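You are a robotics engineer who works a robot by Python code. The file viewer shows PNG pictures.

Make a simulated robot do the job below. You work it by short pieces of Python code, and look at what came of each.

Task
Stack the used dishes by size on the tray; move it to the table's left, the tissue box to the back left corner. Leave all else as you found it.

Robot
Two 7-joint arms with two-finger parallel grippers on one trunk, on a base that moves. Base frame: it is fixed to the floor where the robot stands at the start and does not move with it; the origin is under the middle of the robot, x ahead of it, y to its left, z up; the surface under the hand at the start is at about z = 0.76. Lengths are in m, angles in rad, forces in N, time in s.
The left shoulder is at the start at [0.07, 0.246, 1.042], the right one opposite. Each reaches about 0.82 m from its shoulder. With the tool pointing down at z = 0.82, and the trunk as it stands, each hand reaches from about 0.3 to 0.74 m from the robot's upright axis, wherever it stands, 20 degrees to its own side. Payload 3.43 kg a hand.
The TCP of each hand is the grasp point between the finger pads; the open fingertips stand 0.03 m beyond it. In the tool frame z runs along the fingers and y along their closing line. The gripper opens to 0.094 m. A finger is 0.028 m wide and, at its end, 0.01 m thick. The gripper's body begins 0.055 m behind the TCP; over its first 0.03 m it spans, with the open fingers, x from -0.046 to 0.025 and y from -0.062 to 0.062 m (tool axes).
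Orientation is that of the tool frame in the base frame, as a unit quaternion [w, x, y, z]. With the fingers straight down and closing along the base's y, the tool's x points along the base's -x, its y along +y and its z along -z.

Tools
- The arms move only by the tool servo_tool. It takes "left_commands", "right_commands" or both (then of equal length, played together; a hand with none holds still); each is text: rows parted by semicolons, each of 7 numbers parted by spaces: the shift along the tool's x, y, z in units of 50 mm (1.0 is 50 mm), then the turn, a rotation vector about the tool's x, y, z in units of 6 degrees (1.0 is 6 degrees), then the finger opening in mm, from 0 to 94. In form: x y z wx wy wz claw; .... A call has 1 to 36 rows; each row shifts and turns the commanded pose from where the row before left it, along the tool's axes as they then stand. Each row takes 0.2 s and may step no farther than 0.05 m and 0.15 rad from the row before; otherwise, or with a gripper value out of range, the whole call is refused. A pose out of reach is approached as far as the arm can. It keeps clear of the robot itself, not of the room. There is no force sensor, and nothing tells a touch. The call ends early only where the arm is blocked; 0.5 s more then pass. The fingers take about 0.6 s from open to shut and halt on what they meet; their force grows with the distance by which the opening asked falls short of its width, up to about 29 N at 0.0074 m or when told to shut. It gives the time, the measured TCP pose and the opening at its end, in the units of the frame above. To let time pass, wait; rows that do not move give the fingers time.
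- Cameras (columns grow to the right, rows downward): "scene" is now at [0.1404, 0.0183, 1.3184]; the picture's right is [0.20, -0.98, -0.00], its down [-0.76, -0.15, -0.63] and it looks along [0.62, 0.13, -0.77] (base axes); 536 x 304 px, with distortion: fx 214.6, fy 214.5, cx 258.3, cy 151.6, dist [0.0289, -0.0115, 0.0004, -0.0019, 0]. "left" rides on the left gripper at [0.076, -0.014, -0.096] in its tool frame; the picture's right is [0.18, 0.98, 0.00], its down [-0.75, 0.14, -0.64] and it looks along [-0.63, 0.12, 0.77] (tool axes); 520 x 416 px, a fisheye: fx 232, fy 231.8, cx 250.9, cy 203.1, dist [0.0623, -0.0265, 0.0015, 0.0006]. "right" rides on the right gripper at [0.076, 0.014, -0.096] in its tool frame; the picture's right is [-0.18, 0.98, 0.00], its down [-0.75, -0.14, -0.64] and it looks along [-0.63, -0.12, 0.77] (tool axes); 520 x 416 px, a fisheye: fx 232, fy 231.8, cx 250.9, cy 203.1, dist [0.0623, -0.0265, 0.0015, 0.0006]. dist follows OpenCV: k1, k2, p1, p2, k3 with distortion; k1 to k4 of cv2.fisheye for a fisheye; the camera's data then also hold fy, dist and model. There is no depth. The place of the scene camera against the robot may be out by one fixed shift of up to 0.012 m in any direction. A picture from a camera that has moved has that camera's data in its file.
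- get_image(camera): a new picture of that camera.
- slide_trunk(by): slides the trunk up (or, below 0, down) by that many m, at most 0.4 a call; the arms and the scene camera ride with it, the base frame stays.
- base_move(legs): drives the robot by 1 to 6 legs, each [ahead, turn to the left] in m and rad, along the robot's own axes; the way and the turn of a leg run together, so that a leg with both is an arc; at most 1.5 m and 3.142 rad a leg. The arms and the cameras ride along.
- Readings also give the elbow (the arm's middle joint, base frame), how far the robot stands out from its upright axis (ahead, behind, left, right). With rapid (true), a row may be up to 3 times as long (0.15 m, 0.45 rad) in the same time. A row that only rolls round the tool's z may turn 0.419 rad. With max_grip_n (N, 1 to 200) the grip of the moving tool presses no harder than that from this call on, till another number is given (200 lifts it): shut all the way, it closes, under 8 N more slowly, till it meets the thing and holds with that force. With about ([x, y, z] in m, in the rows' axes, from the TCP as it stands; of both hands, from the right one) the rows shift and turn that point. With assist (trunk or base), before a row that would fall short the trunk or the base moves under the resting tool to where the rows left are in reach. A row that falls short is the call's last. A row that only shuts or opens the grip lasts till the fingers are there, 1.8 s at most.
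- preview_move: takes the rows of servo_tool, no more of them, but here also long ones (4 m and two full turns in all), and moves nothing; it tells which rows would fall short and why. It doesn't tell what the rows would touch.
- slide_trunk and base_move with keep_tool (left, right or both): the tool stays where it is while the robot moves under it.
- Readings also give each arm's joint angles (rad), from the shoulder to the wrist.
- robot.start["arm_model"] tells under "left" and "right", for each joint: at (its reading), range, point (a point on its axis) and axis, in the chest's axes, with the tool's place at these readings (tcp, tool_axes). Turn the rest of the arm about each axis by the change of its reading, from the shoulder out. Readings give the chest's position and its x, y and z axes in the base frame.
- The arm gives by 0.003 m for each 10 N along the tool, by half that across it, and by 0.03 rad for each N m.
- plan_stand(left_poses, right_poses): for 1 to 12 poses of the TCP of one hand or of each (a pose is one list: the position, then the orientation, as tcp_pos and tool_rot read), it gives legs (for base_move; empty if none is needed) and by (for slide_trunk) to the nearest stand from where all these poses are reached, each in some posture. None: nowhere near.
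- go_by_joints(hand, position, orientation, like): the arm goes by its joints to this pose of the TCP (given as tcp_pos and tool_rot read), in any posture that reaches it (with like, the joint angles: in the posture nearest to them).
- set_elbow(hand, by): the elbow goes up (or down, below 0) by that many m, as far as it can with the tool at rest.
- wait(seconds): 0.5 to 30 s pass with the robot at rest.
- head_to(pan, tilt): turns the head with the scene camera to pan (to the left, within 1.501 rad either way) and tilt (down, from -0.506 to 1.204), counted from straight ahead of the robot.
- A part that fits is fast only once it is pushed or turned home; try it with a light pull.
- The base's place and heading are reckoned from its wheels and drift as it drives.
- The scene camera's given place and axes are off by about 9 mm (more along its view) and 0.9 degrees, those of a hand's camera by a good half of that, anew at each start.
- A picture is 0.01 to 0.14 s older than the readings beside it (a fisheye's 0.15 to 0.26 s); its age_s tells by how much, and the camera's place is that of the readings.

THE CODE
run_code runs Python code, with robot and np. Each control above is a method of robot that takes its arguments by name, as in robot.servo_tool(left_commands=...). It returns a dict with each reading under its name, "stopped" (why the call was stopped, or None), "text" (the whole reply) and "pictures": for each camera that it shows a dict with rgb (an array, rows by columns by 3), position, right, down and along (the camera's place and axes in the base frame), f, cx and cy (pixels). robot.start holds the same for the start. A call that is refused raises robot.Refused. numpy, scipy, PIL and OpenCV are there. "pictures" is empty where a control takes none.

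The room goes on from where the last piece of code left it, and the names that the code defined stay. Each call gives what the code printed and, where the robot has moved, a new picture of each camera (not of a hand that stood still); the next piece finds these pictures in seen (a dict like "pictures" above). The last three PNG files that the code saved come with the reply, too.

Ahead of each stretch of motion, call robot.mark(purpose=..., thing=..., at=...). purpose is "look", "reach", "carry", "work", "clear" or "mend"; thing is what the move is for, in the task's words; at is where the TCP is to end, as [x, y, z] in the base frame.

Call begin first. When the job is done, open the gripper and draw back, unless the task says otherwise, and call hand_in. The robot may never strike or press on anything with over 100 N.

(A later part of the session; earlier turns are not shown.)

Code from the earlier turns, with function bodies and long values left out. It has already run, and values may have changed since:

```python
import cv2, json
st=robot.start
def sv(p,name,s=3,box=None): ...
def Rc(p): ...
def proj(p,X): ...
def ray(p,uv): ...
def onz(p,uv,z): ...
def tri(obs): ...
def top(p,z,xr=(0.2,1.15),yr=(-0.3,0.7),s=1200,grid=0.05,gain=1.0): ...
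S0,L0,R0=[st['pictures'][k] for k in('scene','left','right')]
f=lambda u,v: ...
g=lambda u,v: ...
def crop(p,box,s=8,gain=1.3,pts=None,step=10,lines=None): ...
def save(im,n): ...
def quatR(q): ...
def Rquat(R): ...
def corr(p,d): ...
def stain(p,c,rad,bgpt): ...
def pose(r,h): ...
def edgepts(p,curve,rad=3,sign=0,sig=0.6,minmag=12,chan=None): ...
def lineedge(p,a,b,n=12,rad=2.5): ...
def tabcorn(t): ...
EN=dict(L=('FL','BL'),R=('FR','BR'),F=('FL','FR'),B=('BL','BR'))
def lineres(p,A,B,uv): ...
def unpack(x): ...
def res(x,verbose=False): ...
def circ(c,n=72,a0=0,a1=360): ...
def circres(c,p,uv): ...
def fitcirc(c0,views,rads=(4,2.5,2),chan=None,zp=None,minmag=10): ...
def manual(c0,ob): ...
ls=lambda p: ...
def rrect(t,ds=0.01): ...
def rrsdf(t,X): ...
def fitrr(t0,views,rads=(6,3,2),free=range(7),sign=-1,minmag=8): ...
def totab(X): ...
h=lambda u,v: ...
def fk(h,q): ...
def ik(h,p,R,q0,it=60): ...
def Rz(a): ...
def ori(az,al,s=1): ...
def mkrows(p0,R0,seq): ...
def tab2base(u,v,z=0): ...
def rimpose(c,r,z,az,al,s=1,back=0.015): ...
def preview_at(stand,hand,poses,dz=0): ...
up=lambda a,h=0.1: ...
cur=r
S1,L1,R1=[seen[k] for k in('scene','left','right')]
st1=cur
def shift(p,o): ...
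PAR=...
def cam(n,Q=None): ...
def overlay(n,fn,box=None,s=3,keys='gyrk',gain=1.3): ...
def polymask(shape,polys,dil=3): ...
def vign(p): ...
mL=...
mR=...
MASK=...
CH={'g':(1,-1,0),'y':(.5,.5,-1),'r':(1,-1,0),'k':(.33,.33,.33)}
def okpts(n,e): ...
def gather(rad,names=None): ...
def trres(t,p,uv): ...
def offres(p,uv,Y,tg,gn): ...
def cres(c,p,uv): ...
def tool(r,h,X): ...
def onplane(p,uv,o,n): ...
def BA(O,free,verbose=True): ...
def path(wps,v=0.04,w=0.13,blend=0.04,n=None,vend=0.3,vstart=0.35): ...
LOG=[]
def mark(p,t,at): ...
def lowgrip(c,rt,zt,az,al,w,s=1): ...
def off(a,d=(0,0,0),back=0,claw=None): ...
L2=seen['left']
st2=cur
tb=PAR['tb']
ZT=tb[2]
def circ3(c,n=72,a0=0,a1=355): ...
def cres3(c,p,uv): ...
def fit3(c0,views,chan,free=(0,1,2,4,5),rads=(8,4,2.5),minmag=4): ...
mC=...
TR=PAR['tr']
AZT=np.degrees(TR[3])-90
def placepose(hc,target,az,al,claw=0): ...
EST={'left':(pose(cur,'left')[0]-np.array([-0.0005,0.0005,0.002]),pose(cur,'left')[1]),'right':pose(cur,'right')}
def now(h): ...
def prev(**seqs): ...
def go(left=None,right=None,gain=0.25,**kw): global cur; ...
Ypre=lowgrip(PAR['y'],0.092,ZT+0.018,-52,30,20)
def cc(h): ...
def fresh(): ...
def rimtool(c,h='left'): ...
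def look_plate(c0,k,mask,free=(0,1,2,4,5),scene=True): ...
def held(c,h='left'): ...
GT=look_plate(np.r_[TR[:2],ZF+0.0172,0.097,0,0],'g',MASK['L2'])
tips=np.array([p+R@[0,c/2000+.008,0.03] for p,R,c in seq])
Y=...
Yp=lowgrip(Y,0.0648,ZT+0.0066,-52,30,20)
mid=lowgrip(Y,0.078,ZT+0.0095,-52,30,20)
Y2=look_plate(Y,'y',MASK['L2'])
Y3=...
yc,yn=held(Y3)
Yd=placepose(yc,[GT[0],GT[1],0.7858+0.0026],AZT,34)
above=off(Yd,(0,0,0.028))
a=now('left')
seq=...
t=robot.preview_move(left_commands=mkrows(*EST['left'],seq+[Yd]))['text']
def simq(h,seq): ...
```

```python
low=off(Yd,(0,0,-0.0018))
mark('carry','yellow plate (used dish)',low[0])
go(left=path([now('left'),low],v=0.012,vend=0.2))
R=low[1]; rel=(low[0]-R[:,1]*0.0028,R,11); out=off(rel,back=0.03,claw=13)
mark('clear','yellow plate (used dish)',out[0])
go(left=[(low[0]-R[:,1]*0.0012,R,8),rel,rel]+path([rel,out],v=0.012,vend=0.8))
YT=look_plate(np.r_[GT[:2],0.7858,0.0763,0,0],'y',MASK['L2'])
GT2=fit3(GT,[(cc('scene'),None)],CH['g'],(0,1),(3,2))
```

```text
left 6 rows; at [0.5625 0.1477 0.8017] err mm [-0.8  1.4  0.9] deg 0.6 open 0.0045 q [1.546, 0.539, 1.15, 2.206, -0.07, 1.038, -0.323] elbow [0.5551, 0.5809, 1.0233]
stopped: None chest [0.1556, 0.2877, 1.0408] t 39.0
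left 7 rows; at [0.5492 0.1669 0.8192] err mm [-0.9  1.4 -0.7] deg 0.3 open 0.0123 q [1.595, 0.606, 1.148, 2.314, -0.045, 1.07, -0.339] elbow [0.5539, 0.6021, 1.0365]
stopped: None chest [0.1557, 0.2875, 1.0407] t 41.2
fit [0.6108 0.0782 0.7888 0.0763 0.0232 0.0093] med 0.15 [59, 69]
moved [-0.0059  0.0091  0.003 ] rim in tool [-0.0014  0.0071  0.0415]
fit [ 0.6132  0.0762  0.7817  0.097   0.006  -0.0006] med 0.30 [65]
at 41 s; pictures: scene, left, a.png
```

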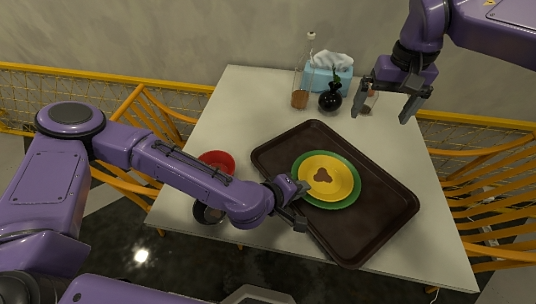

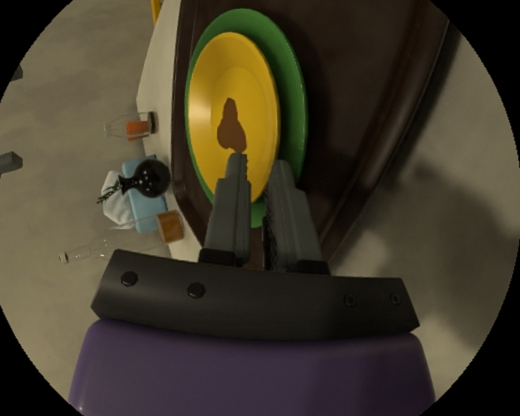

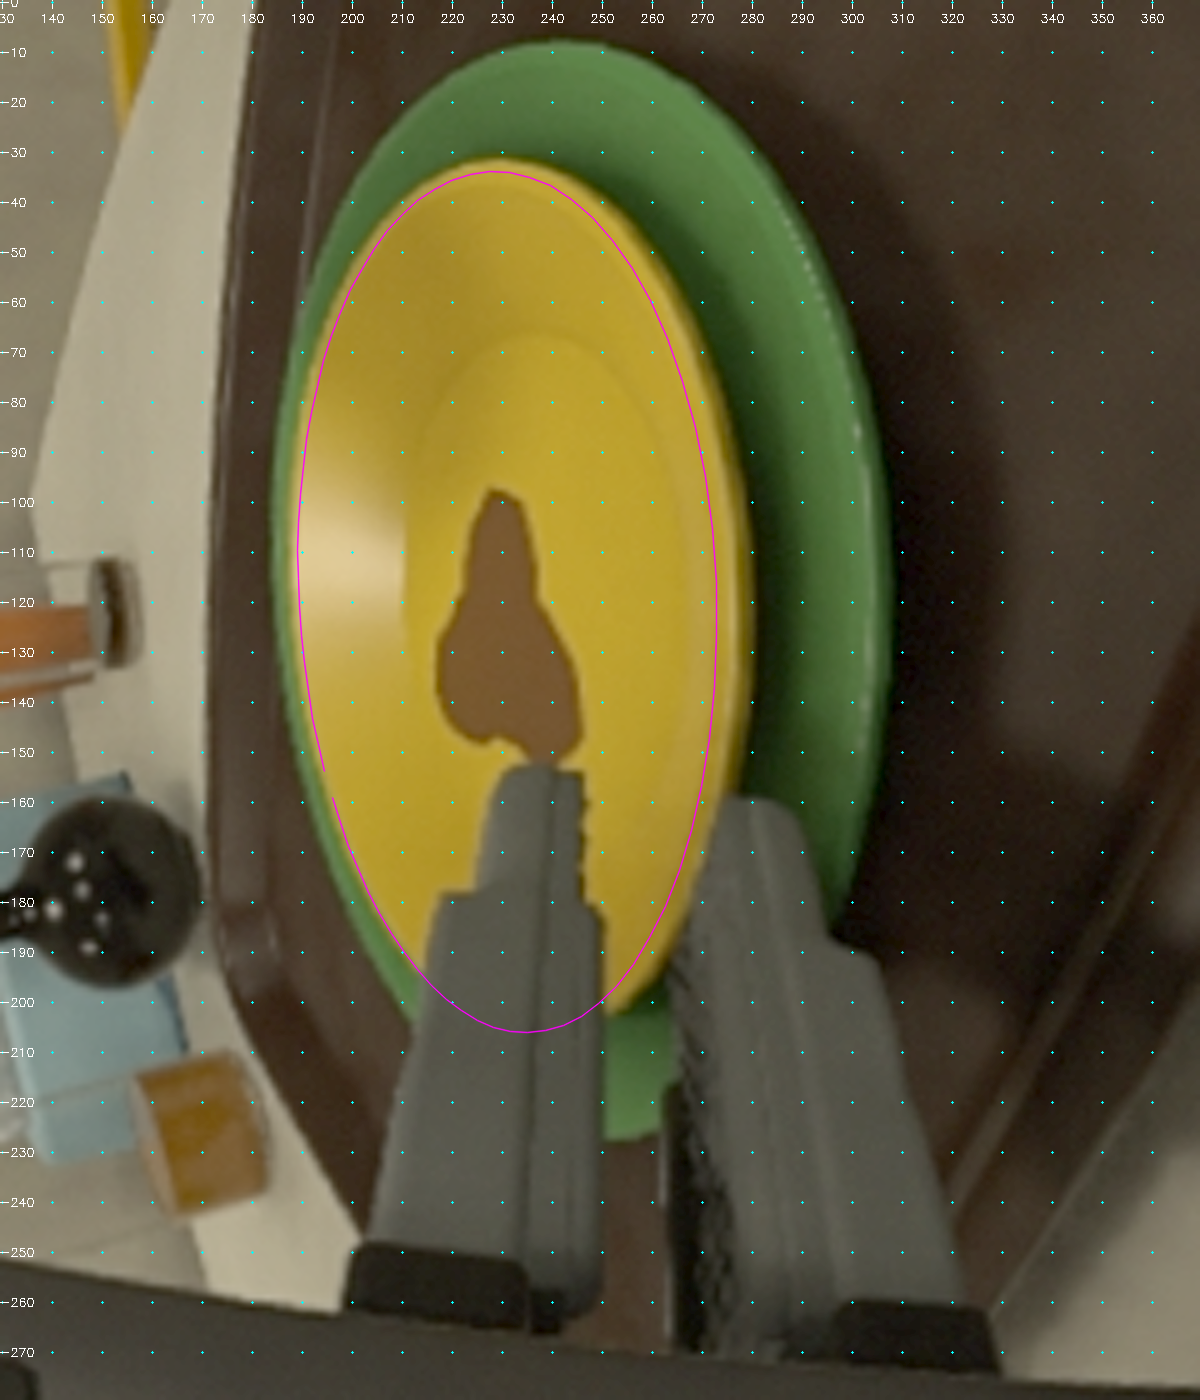

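```python
pL,pS,pR=cc('left'),cc('scene'),cc('right')
GT2=fit3(GT2,[(pL,MASK['L2']),(pS,None),(pR,mR)],(-.3,1,-.7),rads=(3,2))
YT=fit3(YT,[(pL,MASK['L2']),(pS,None),(pR,mR)],(1,0,-1),rads=(3,2))
print(fitrr(TR,[pS,pR],(3,2),free=(0,1,3))[:2],TR)
def rimgrip(c,az,al,w,zin=0.010,s=1):
    R=ori(az,al,s); a=np.radians(az); F=np.array([c[0]-c[3]*np.cos(a),c[1]-c[3]*np.sin(a),c[2]])
    return F-zin*R[:,2],R,w
Rp=rimgrip(PAR['r'],-65,55,24); Rpre=off(Rp,back=0.04)
a=now('left')
seq=path([a,(a[0]+[0.012,0.025,0.05],ori(-57,38),18),(np.array([0.605,0.36,0.885]),ori(-62,50),24),off(Rp,back=0.075),Rpre],v=0.042,blend=0.05)
t=robot.preview_move(left_commands=mkrows(*EST['left'],seq+[Rp]))['text']; print(len(seq),t)
print(np.array([p+R@[0,c/2000+.008,0.03] for p,R,c in seq]))
if t.startswith('every'):
    mark('reach','red bowl (used dish)',Rp[0]); go(left=seq)
    RB=look_plate(np.r_[PAR['r'],0,0],'r',MASK['L2'],free=(0,1,2))
```

```text
fit [0.613  0.0764 0.7832 0.097  0.0127 0.0043] med 0.18 [49, 70, 52]
fit [0.6115 0.0775 0.7885 0.0763 0.0248 0.0181] med 0.20 [57, 69, 56]
(array([0.6186, 0.0693, 0.7797, 0.6026, 0.2078, 0.1513, 0.0418]), np.float64(0.9134142247651661)) [0.6161 0.0703 0.7797 0.6    0.2078 0.1513 0.0418]
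13 every row is in reach
[[0.5616 0.1585 0.8019]
 [0.5662 0.1722 0.823 ]
 [0.5737 0.2016 0.8388]
 [0.5819 0.2399 0.8415]
 [0.5902 0.2785 0.8439]
 [0.5983 0.3173 0.8463]
 [0.6028 0.3561 0.8467]
 [0.603  0.3947 0.8448]
 [0.5995 0.4334 0.8406]
 [0.5959 0.4721 0.8363]
 [0.5949 0.4944 0.8289]
 [0.5989 0.4884 0.814 ]
 [0.6017 0.4825 0.8045]]
left 13 rows; at [0.6009 0.4859 0.8413] err mm [-0.4  2.7  0.7] deg 0.1 open 0.0242 q [2.164, 1.85, 0.867, 2.37, 1.274, 1.203, -2.316] elbow [0.2977, 0.799, 0.9955]
stopped: None chest [0.155, 0.2873, 1.0436] t 44.3
fit [0.6397 0.3993 0.794  0.0605 0.     0.    ] med 0.46 [62, 72]
moved [ 0.0006 -0.0031 -0.0056] rim in tool [0.001  0.0002 0.0569]
at 44 s; pictures: scene, left, a.png
```

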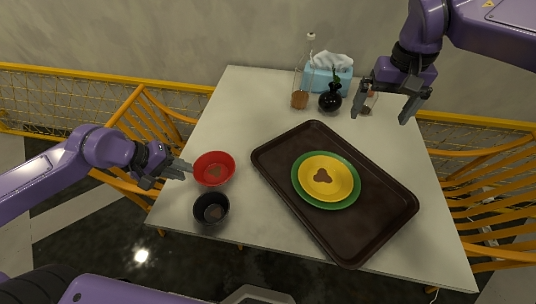

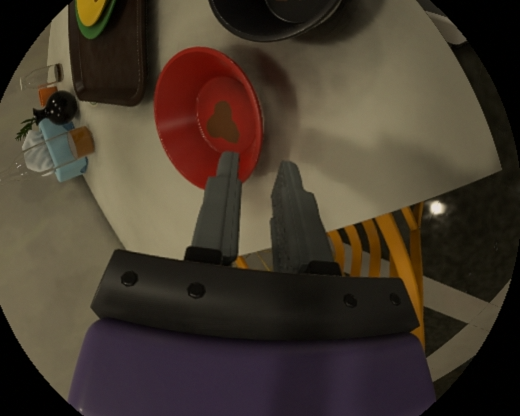

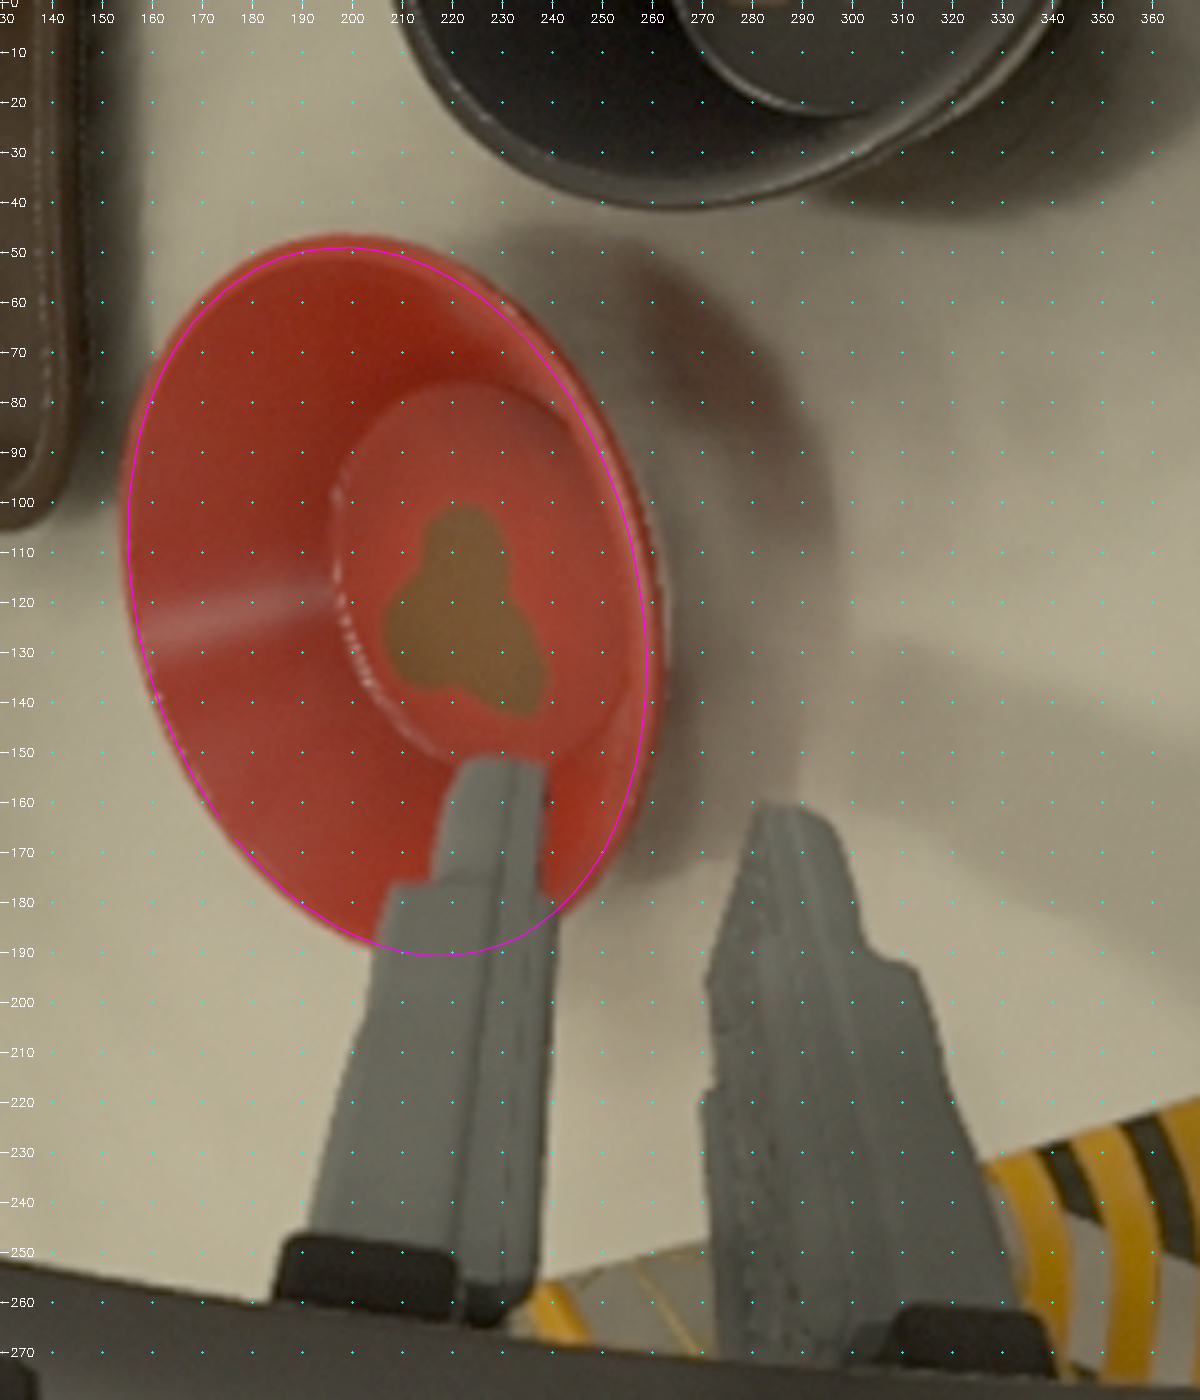

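```python
pL,pS,pR=cc('left'),cc('scene'),cc('right')
mL2=polymask((416,520),[[(222,150),(240,151),(240,262),(272,265),(270,190),(281,159),(294,161),(315,195),(340,275),(405,280),(440,415),(60,415),(110,250),(185,252),(207,178)]])|vign(L2)
for views in([(pL,mL2),(pS,None),(cam('L1'),MASK['L1'])],[(pL,mL2),(pS,None)],[(pL,mL2),(cam('L1'),MASK['L1']),(cam('L0'),mL)]):
    c=fit3(RB,views,CH['r'],free=(0,1,2,3),rads=(4,2.5)); print(rimtool(c))
c=fit3(RB,[(pL,mL2)],CH['r'],free=(0,1,2,4,5),rads=(4,2.5)); print(rimtool(c))
C=tabcorn(tb)
save(crop(pL,(0,0,520,304),3,1.4,step=50,lines=[proj(pL,circ(PAR['r'])),proj(pL,circ(PAR['k'])),proj(pL,rrect(TR))]+[proj(pL,np.linspace(C[a_],C[b_],30)) for a_,b_ in EN.values()]),'a.png')
```

```text
fit [0.6393 0.4015 0.7962 0.0606 0.     0.    ] med 0.32 [61, 72, 50]
[0.0004 0.0008 0.0539]
fit [0.6367 0.4011 0.7971 0.0587 0.     0.    ] med 0.30 [61, 72]
[ 0.0029 -0.0006  0.0537]
fit [0.6391 0.4019 0.797  0.0605 0.     0.    ] med 0.38 [61, 50, 53]
[0.0004 0.0007 0.0529]
fit [ 0.6403  0.3982  0.7928  0.0605 -0.0051  0.0004] med 0.04 [61]
[0.0009 0.0001 0.0588]
at 44 s; pictures: a.png
```

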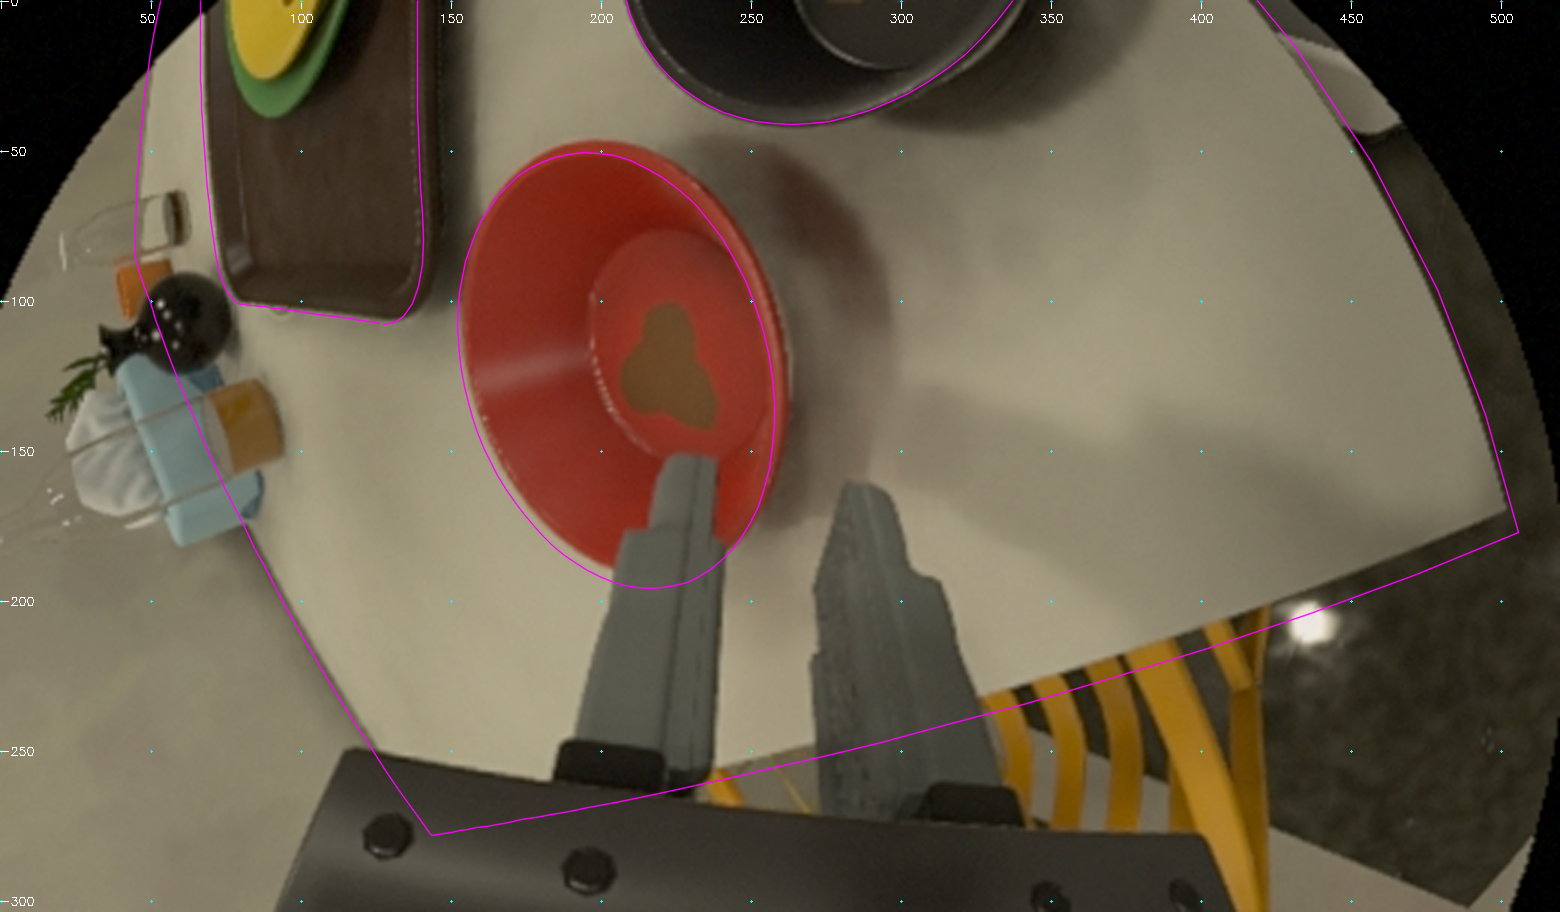

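```python
T,R,_=now('left'); Rp=(T+R@[0.0007,0.0003,0.046],R,24)
mark('reach','red bowl (used dish)',Rp[0])
go(left=path([now('left'),Rp],v=0.018)+[(Rp[0],R,12),(Rp[0],R,0)]+[(Rp[0],R,0)])
a=now('left'); b=off(a,(0.005,-0.008,0.055))
mark('carry','red bowl (used dish)',b[0])
go(left=path([a,b],v=0.025))
RB2=look_plate(RB+[0.005,-0.008,0.055,0,0,0],'r',mC,scene=False); rc,rn=held(RB2); print(rc,rn)
```

```text
left 8 rows; at [0.6106 0.4605 0.8017] err mm [-1.   0.6 -1.2] deg 0.2 open 0.0055 q [2.15, 1.691, 0.717, 2.327, 1.258, 0.97, -2.154] elbow [0.333, 0.799, 1.0174]
stopped: None chest [0.155, 0.2873, 1.0436] t 46.7
left 5 rows; at [0.6157 0.4501 0.8589] err mm [-0.7 -2.   1.3] deg 0.1 open 0.0055 q [2.236, 1.67, 0.819, 2.349, 1.312, 1.124, -2.145] elbow [0.3431, 0.7958, 1.0234]
stopped: None chest [0.1551, 0.2872, 1.0436] t 48.2
fit [ 0.646   0.3941  0.854   0.0605 -0.0679 -0.0236] med 0.02 [52]
moved [0.0013 0.0029 0.005 ] rim in tool [-0.0021  0.0012  0.0093]
[-0.0027 -0.0507  0.0402] [-0.0074 -0.5121 -0.8589]
at 48 s; pictures: scene, left, a.png
```

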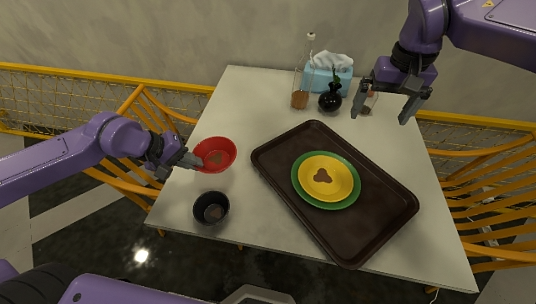

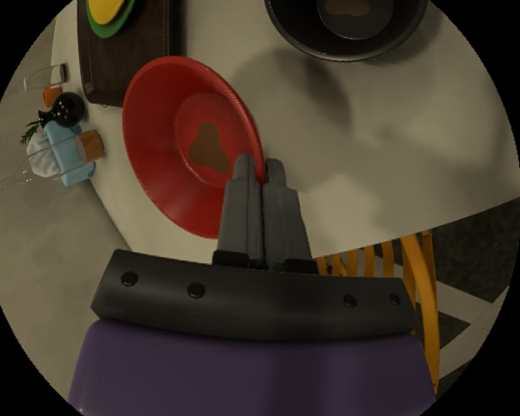

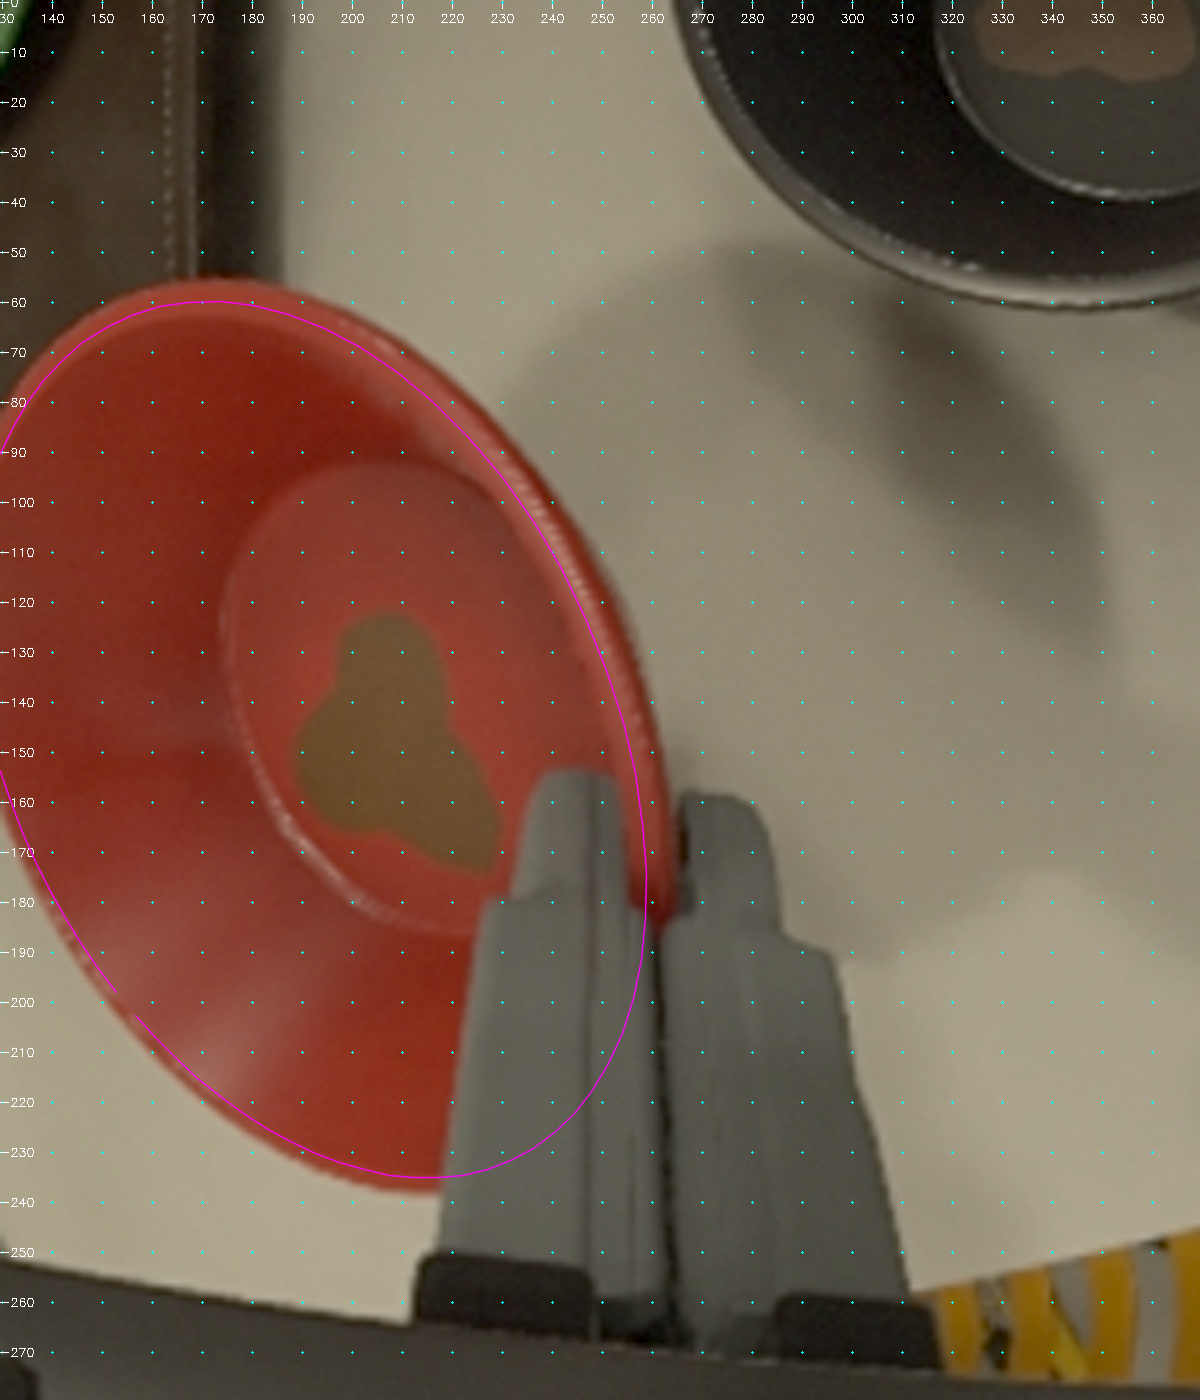

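```python
Rd=placepose(rc,[YT[0],YT[1],0.8105],-62,59.2)
above=off(Rd,(0,0,0.03))
a=now('left')
seq=path([a,(np.array([0.615,0.38,0.878]),ori(-64,57),0),(Rd[0]+[0.005,0.06,0.058],ori(-62,59.2),0),above],v=0.038,blend=0.06)
t=robot.preview_move(left_commands=mkrows(*EST['left'],seq+[Rd]))['text']; print(len(seq),t)
if t.startswith('every'):
    mark('carry','red bowl (used dish)',Rd[0]); go(left=seq)
    T,R=EST['left']; n=R@rn
    RB3=look_plate(np.r_[T+R@rc,0.0605,-n[1],n[0]],'r',mC,scene=False); print(held(RB3))
    pL,pS,pR=cc('left'),cc('scene'),cc('right')
    def colmask(p,k,dil=3):
        im=p['rgb'].astype(int); m=(im[...,0]>2*im[...,1])&(im[...,0]>50)
        return cv2.dilate(m.astype(np.uint8),np.ones((2*dil+1,)*2,np.uint8))>0
    Yv=fit3(YT,[(pL,mC|colmask(pL,'r'))],(1,0,-1),free=(0,1,2),rads=(5,3,2))
    fit3(RB3,[(pS,None),(pR,mR)],CH['r'],free=(0,1,2),rads=(4,2))
    save(crop(pL,(100,0,400,280),4,1.6,lines=[proj(pL,circ3(Yv)),proj(pL,circ3(RB3))]),'a.png')
```

```text
11 every row is in reach
left 11 rows; at [0.5779 0.1311 0.8477] err mm [-1.1 -1.8 -1.4] deg 0.1 open 0.0055 q [1.941, 0.349, 1.145, 1.981, 1.101, 0.909, -0.909] elbow [0.5523, 0.5291, 1.1326]
stopped: None chest [0.1551, 0.2868, 1.0438] t 50.8
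fit [0.6098 0.0779 0.8447 0.0605 0.0013 0.005 ] med 0.03 [53]
moved [-0.0014  0.0008  0.0045] rim in tool [-0.0013 -0.      0.0044]
(array([-0.0019, -0.0519,  0.0356]), array([-0.0041, -0.5153, -0.857 ]))
fit [0.6108 0.0771 0.7889 0.0763 0.0248 0.0181] med 0.10 [20]
fit [0.6096 0.0805 0.8469 0.0605 0.0013 0.005 ] med 0.41 [45, 51]
at 51 s; pictures: scene, left, a.png
```

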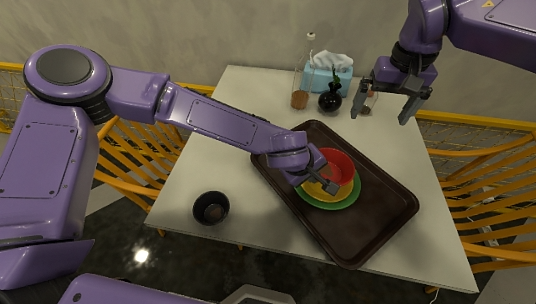

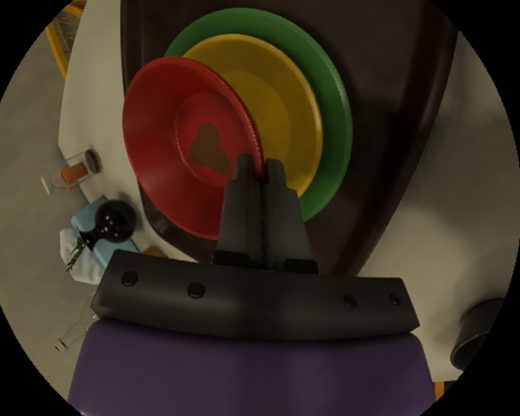

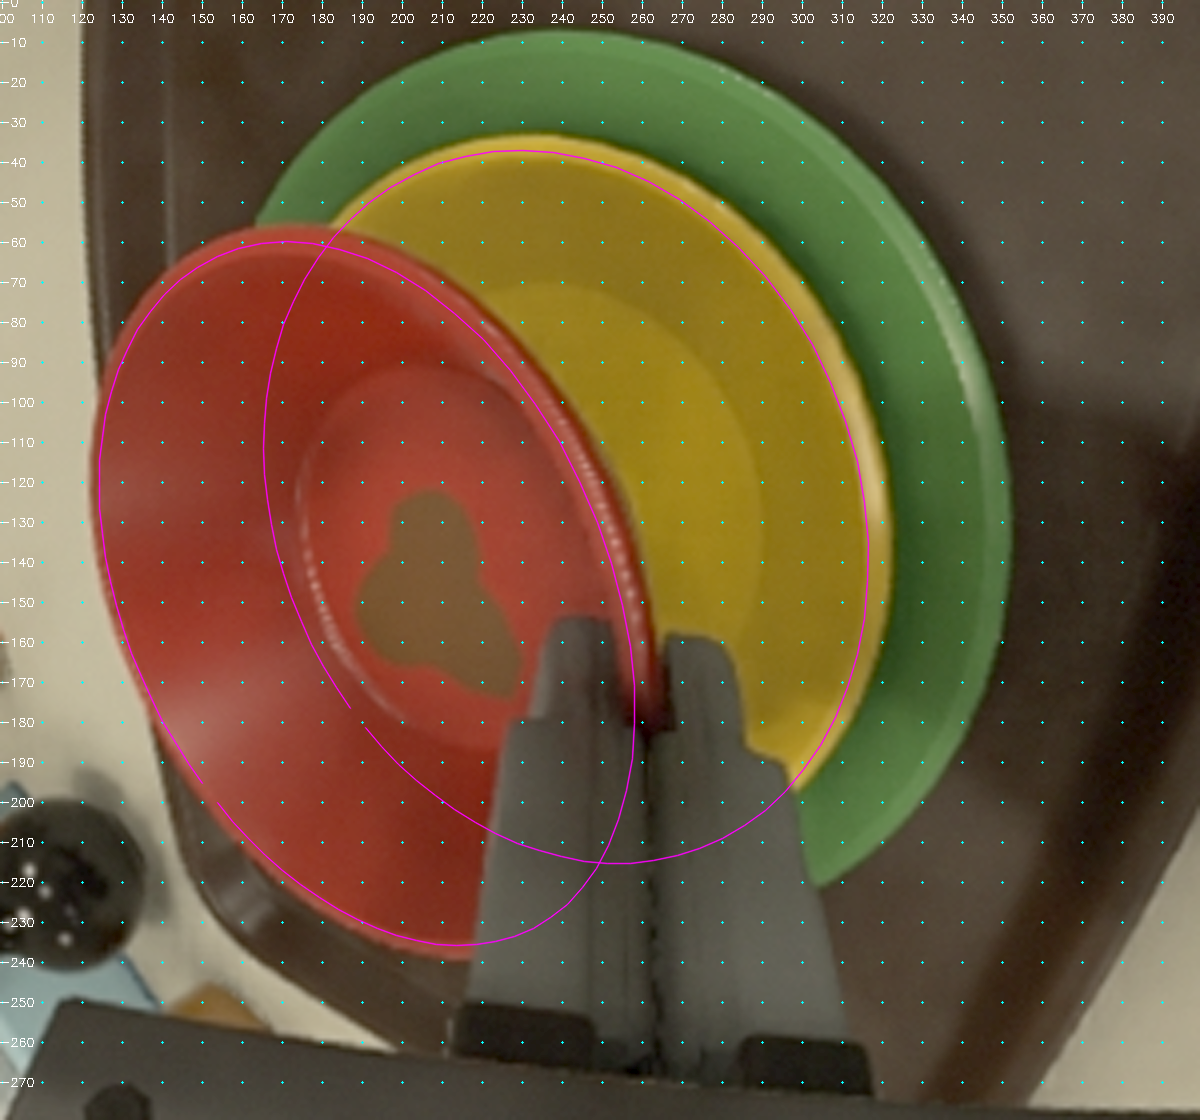

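```python
for r_ in [st]+LOG:
    p=r_['pictures'].get('left')
    if p is None: continue
    T,R=pose(r_,'left'); print(R.T@(p['position']-T),R.T@p['along'],R.T@p['right'])
for i in range(3):
    r_=robot.get_image(camera='left'); p=r_['pictures']['left']; print([ (k,r_[k]) for k in r_ if 'left_t' in k],p['position'],p['along'])
print(cur['left_tcp_pos'],cur['pictures'].keys(), EST['left'][0])
if 'left' in cur['pictures']: print(cur['pictures']['left']['position'])
```

```text
[ 0.0765 -0.0139 -0.0969] [-0.6318  0.1167  0.7664] [0.1831 0.9831 0.0013]
[] [0.4916 0.1293 0.9393] [ 0.695   0.0379 -0.718 ]
[] [0.4916 0.1293 0.9393] [ 0.695   0.0379 -0.718 ]
[] [0.4916 0.1293 0.9393] [ 0.695   0.0379 -0.718 ]
[0.5779, 0.1311, 0.8477] dict_keys([]) [0.5787 0.1324 0.8487]
at 51 s; pictures: none, as the robot has not moved
```

```python
for r_,p,h_ in[(st,L0,'left'),(st1,L1,'left'),(st2,L2,'left'),(cur,seen['left'],'left'),(st,R0,'right'),(st1,R1,'right'),(cur,seen['right'],'right')]:
    T,R=pose(r_,h_); print(h_,R.T@(p['position']-T),R.T@p['along'],R.T@p['right'],T,p['position'])
print([ (r_['right_tcp_pos'],r_['chest position'][2]) for r_ in LOG])
```

```text
left [ 0.0765 -0.0139 -0.0969] [-0.6318  0.1167  0.7664] [0.1831 0.9831 0.0013] [0.5315 0.2481 0.9885] [0.455  0.2342 1.0854]
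left [ 0.077  -0.0145 -0.0987] [-0.6326  0.1178  0.7656] [0.1833 0.9831 0.0002] [0.7266 0.4195 0.9864] [0.6483 0.4214 1.0851]
left [ 0.0763 -0.0135 -0.0958] [-0.6302  0.1147  0.768 ] [0.1819 0.9833 0.0024] [0.8949 0.4727 0.816 ] [0.7874 0.4788 0.8759]
left [ 0.0769 -0.0136 -0.0987] [-0.6305  0.1174  0.7673] [0.1851 0.9827 0.0016] [0.5779 0.1311 0.8477] [0.4916 0.1293 0.9393]
right [ 0.0759  0.0121 -0.0957] [-0.6295 -0.1167  0.7681] [-0.1817  0.9833  0.0004] [ 0.5444 -0.1814  1.0071] [ 0.4682 -0.169   1.1025]
right [ 0.0768  0.0138 -0.0985] [-0.6297 -0.1169  0.7679] [-0.1843  0.9828 -0.0014] [ 0.6501 -0.0047  1.0068] [0.5778 0.0254 1.1051]
right [ 0.0771  0.0136 -0.0985] [-0.63   -0.1191  0.7675] [-0.1853  0.9827  0.0004] [ 0.6507 -0.0045  1.0066] [0.578  0.0251 1.1049]
[([0.6503, -0.0045, 1.0067], 1.042), ([0.6503, -0.0044, 1.0068], 1.042), ([0.6501, -0.0046, 1.0068], 1.042), ([0.6505, -0.0045, 1.0067], 1.042), ([0.6508, -0.004, 1.0069], 1.042), ([0.6505, -0.0042, 1.0069], 1.0388), ([0.6504, -0.004, 1.0068], 1.042), ([0.6505, -0.0041, 1.0068], 1.042), ([0.6505, -0.0039, 1.007], 1.0405), ([0.6503, -0.0037, 1.0071], 1.0418), ([0.6507, -0.0041, 1.0067], 1.042), ([0.6507, -0.0041, 1.0067], 1.0423), ([0.6508, -0.0041, 1.0067], 1.044), ([0.6505, -0.004, 1.0069], 1.0408), ([0.6505, -0.0042, 1.0068], 1.0407), ([0.6506, -0.004, 1.0068], 1.0436), ([0.6506, -0.004, 1.0068], 1.0436), ([0.6507, -0.0041, 1.0067], 1.0436), ([0.6507, -0.0045, 1.0066], 1.0438)]
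at 51 s; pictures: none, as the robot has not moved
```

```python
MOUNT={}
for h_,p in(('left',L0),('right',R0)):
    T,R=pose(st,h_); q_=corr(p,PAR[h_]); MOUNT[h_]=(R.T@(q_['position']-T),Rc(q_)@R)
def cc(h):
    if h=='scene': return corr(seen[h],PAR[h])
    p=dict(seen[h]); T,R=EST[h]; p['position']=T+R@MOUNT[h][0]; p['right'],p['down'],p['along']=MOUNT[h][1]@R.T
    return p
EST['right']=pose(cur,'right')
pL=cc('left')
RB3=fit3(RB3,[(pL,mC)],CH['r'],rads=(5,3,2)); print(held(RB3),rimtool(RB3))
Yv=fit3(YT,[(pL,mC|colmask(pL,'r'))],(1,0,-1),free=(0,1,2),rads=(5,3,2))
Gv=fit3(GT2,[(pL,mC|colmask(pL,'r'))],(-.3,1,-.7),free=(0,1,2),rads=(5,3,2))
```

```text
fit [0.614  0.074  0.8418 0.0605 0.028  0.0077] med 0.14 [45]
(array([-0.0037, -0.055 ,  0.0409]), array([ 0.006 , -0.5364, -0.8439])) [-0.0042 -0.004   0.0084]
fit [0.6115 0.0763 0.7865 0.0763 0.0248 0.0181] med 0.05 [24]
fit [0.6127 0.0747 0.7819 0.097  0.0127 0.0043] med 0.05 [24]
at 51 s; pictures: none, as the robot has not moved
```

```python
T,R=EST['left']; n=R@np.array([-0.005,-0.514,-0.858])
RB3=fit3(np.r_[T+R@[-0.002,-0.0515,0.0378],0.0605,-n[1],n[0]],[(pL,mC)],CH['r'],rads=(6,5,3)); rc,rn=held(RB3); print(rc,rn,rimtool(RB3))
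assert abs(rc[1]+0.0515)<0.002 and abs(rc[2]-0.038)<0.002
Rd=placepose(rc,[0.6117,0.0760,0.7872-0.018+0.004+0.0365],-62,59.2)
mark('carry','red bowl (used dish)',Rd[0])
go(left=path([now('left'),Rd],v=0.013,vend=0.2))
R=Rd[1]; rel=(Rd[0],R,16); out=off(rel,back=0.042,claw=20)
mark('clear','red bowl (used dish)',out[0])
go(left=[(Rd[0],R,10),rel,rel]+path([rel,out],v=0.02,vend=0.8))
RT=look_plate(np.r_[0.6117,0.076,0.8097,0.0605,0,0],'r',MASK['L2'])
```

```text
fit [ 0.6101  0.0777  0.844   0.0605 -0.0006  0.0025] med 0.07 [54]
[-0.002  -0.0518  0.0364] [-0.0028 -0.5129 -0.8585] [-0.0015  0.0002  0.0053]
left 6 rows; at [0.5809 0.1331 0.8144] err mm [ 0.6  2.3 -0. ] deg 0.1 open 0.0055 q [1.88, 0.33, 1.1, 1.962, 1.012, 0.866, -0.848] elbow [0.5566, 0.5241, 1.1171]
stopped: None chest [0.1551, 0.2871, 1.0438] t 52.3
left 7 rows; at [0.5701 0.1503 0.8503] err mm [-0.1  0.6 -0.2] deg 0.1 open 0.0203 q [1.969, 0.407, 1.129, 2.061, 1.082, 0.908, -0.885] elbow [0.5499, 0.5457, 1.1397]
stopped: None chest [0.1551, 0.287, 1.0438] t 54.7
fit [ 0.6132  0.0772  0.8083  0.0605 -0.0023 -0.0074] med 0.07 [62, 46]
moved [ 0.0015  0.0012 -0.0014] rim in tool [-0.0044  0.0013  0.0487]
at 55 s; pictures: scene, left, a.png
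```

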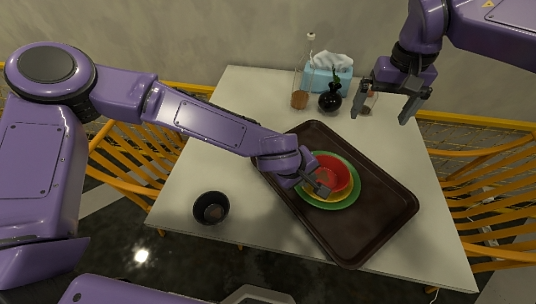

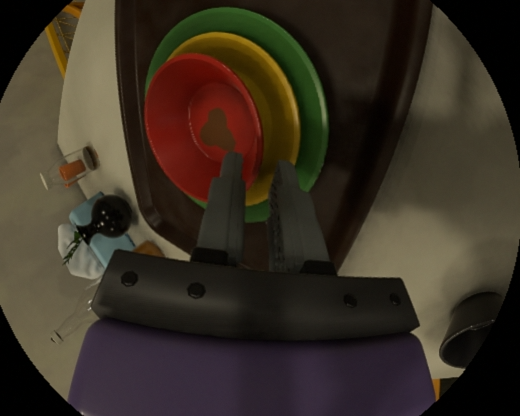

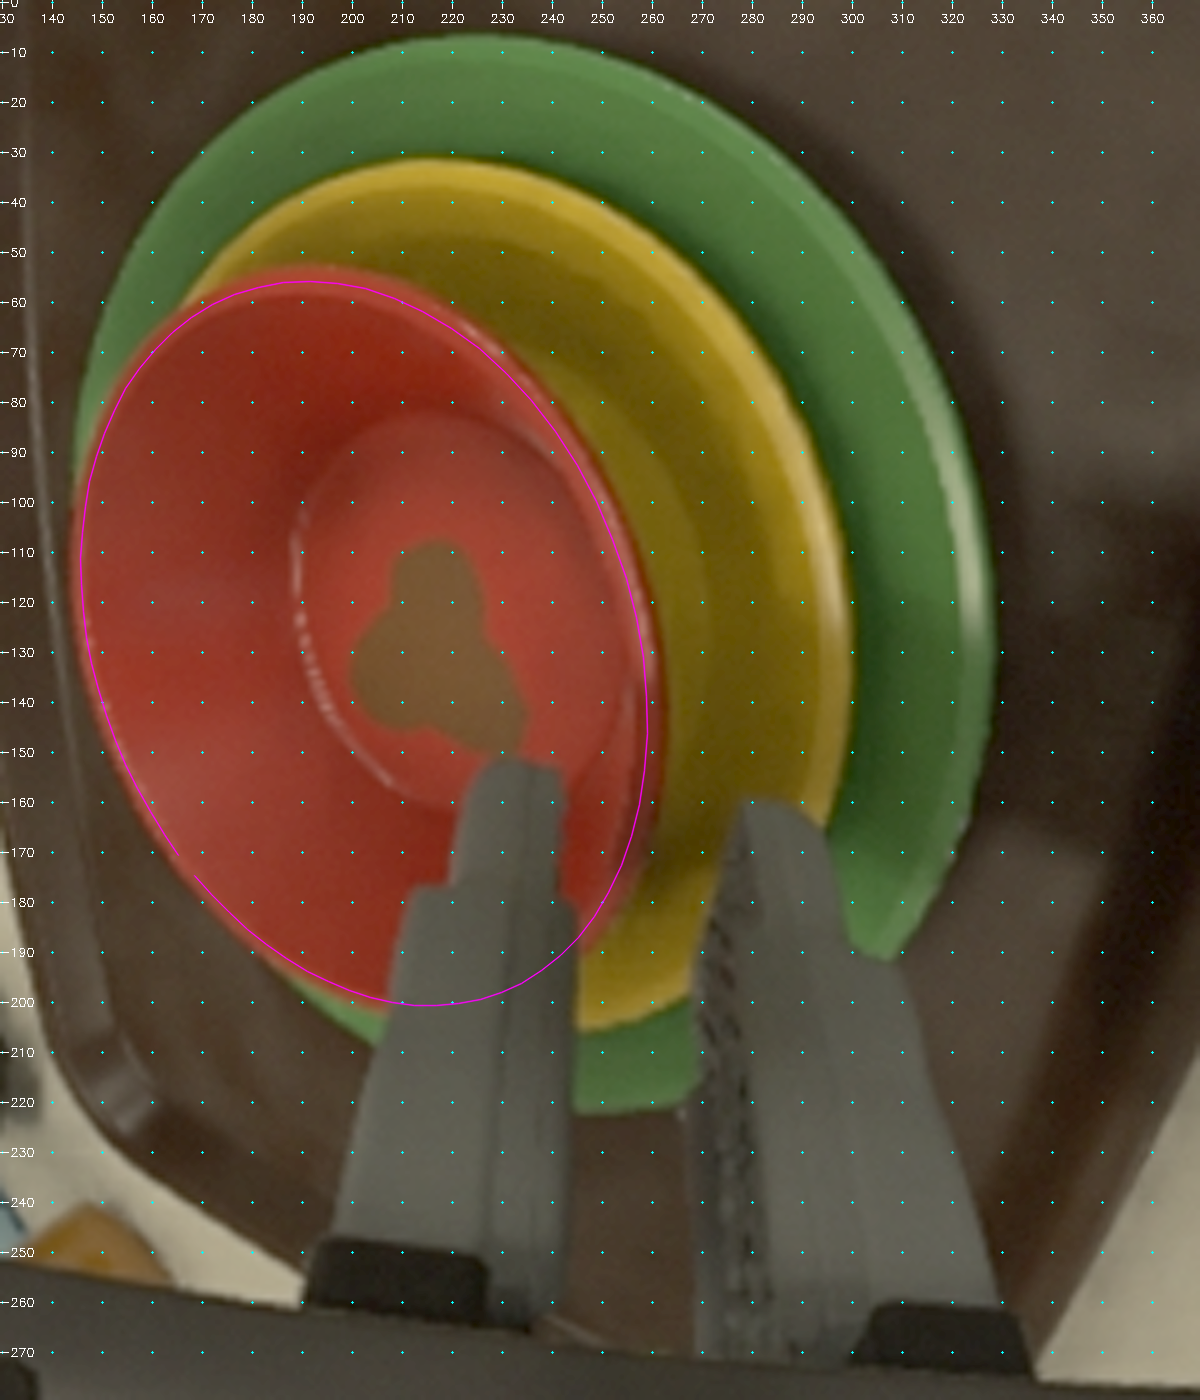

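```python
Kp=rimgrip(PAR['k'],-105,70,24,zin=0.014); Kpre=off(Kp,back=0.04)
a=now('left')
seq=path([a,(a[0]+[-0.004,0.04,0.028],ori(-68,62),22),off(Kp,(0.005,-0.03,0),back=0.075),Kpre],v=0.042,blend=0.05)
t=robot.preview_move(left_commands=mkrows(*EST['left'],seq+[Kp]))['text']; print(len(seq),t)
print(np.array([p+R@[0,c/2000+.008,0.03] for p,R,c in seq])); simq('left',seq)
if t.startswith('every'):
    mark('reach','small black bowl (used dish)',Kp[0]); go(left=seq)
    KB=look_plate(np.r_[PAR['k'],0,0],'k',mL2,free=(0,1,2))
```

```text
11 every row is in reach
[[0.5688 0.1616 0.823 ]
 [0.566  0.1853 0.8368]
 [0.5619 0.2227 0.8444]
 [0.5577 0.2619 0.8462]
 [0.5536 0.301  0.848 ]
 [0.5497 0.34   0.8499]
 [0.5458 0.379  0.8517]
 [0.5421 0.4179 0.8536]
 [0.5382 0.4446 0.8477]
 [0.534  0.456  0.8318]
 [0.5316 0.4615 0.8219]]
[0.5691 0.1609 0.8581] [0.5444 0.5586 1.1441] [ 1.99  0.45  1.13  2.08  1.14  0.91 -0.96] 0.0000
[0.5668 0.1833 0.8722] [0.5362 0.5832 1.1514] [ 2.04  0.53  1.13  2.13  1.25  0.92 -1.12] 0.0000
[0.5627 0.2195 0.8798] [0.5227 0.6209 1.1522] [ 2.08  0.66  1.1   2.21  1.35  0.94 -1.34] 0.0001
[0.5583 0.2576 0.8816] [0.5051 0.6588 1.1466] [ 2.12  0.8   1.06  2.28  1.43  0.96 -1.58] 0.0001
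[0.5538 0.2957 0.8834] [0.4829 0.6942 1.1374] [ 2.17  0.95  1.02  2.33  1.49  1.03 -1.83] 0.0001
[0.5493 0.3339 0.8852] [0.4568 0.7259 1.1241] [ 2.22  1.09  0.96  2.37  1.53  1.12 -2.09] 0.0001
[0.5449 0.372  0.8869] [0.428  0.7528 1.1061] [ 2.29  1.24  0.9   2.4   1.53  1.26 -2.36] 0.0001
[0.5404 0.4101 0.8887] [0.3984 0.774  1.0823] [ 2.36  1.39  0.85  2.41  1.49  1.43 -2.62] 0.0001
[0.536  0.4364 0.8827] [0.3767 0.7855 1.0592] [ 2.38  1.51  0.81  2.42  1.42  1.56 -2.78] 0.0000
[0.5318 0.4477 0.8668] [0.3635 0.7905 1.043 ] [ 2.37  1.58  0.78  2.44  1.35  1.58 -2.83] 0.0000
[0.5294 0.4532 0.857 ] [0.356  0.7926 1.0345] [ 2.35  1.61  0.77  2.45  1.31  1.59 -2.85] 0.0000
left 11 rows; at [0.5316 0.4542 0.8566] err mm [ 2.2  1.  -0.4] deg 0.2 open 0.0232 q [2.316, 1.609, 0.805, 2.442, 1.319, 1.587, -2.854] elbow [0.3553, 0.7927, 1.0348]
stopped: None chest [0.1564, 0.2865, 1.0418] t 58.2
fit [0.5114 0.3911 0.8056 0.0446 0.     0.    ] med 0.39 [58, 72]
moved [-0.0017 -0.0012 -0.0006] rim in tool [ 0.0018 -0.0017  0.0551]
at 58 s; pictures: scene, left, a.png
```

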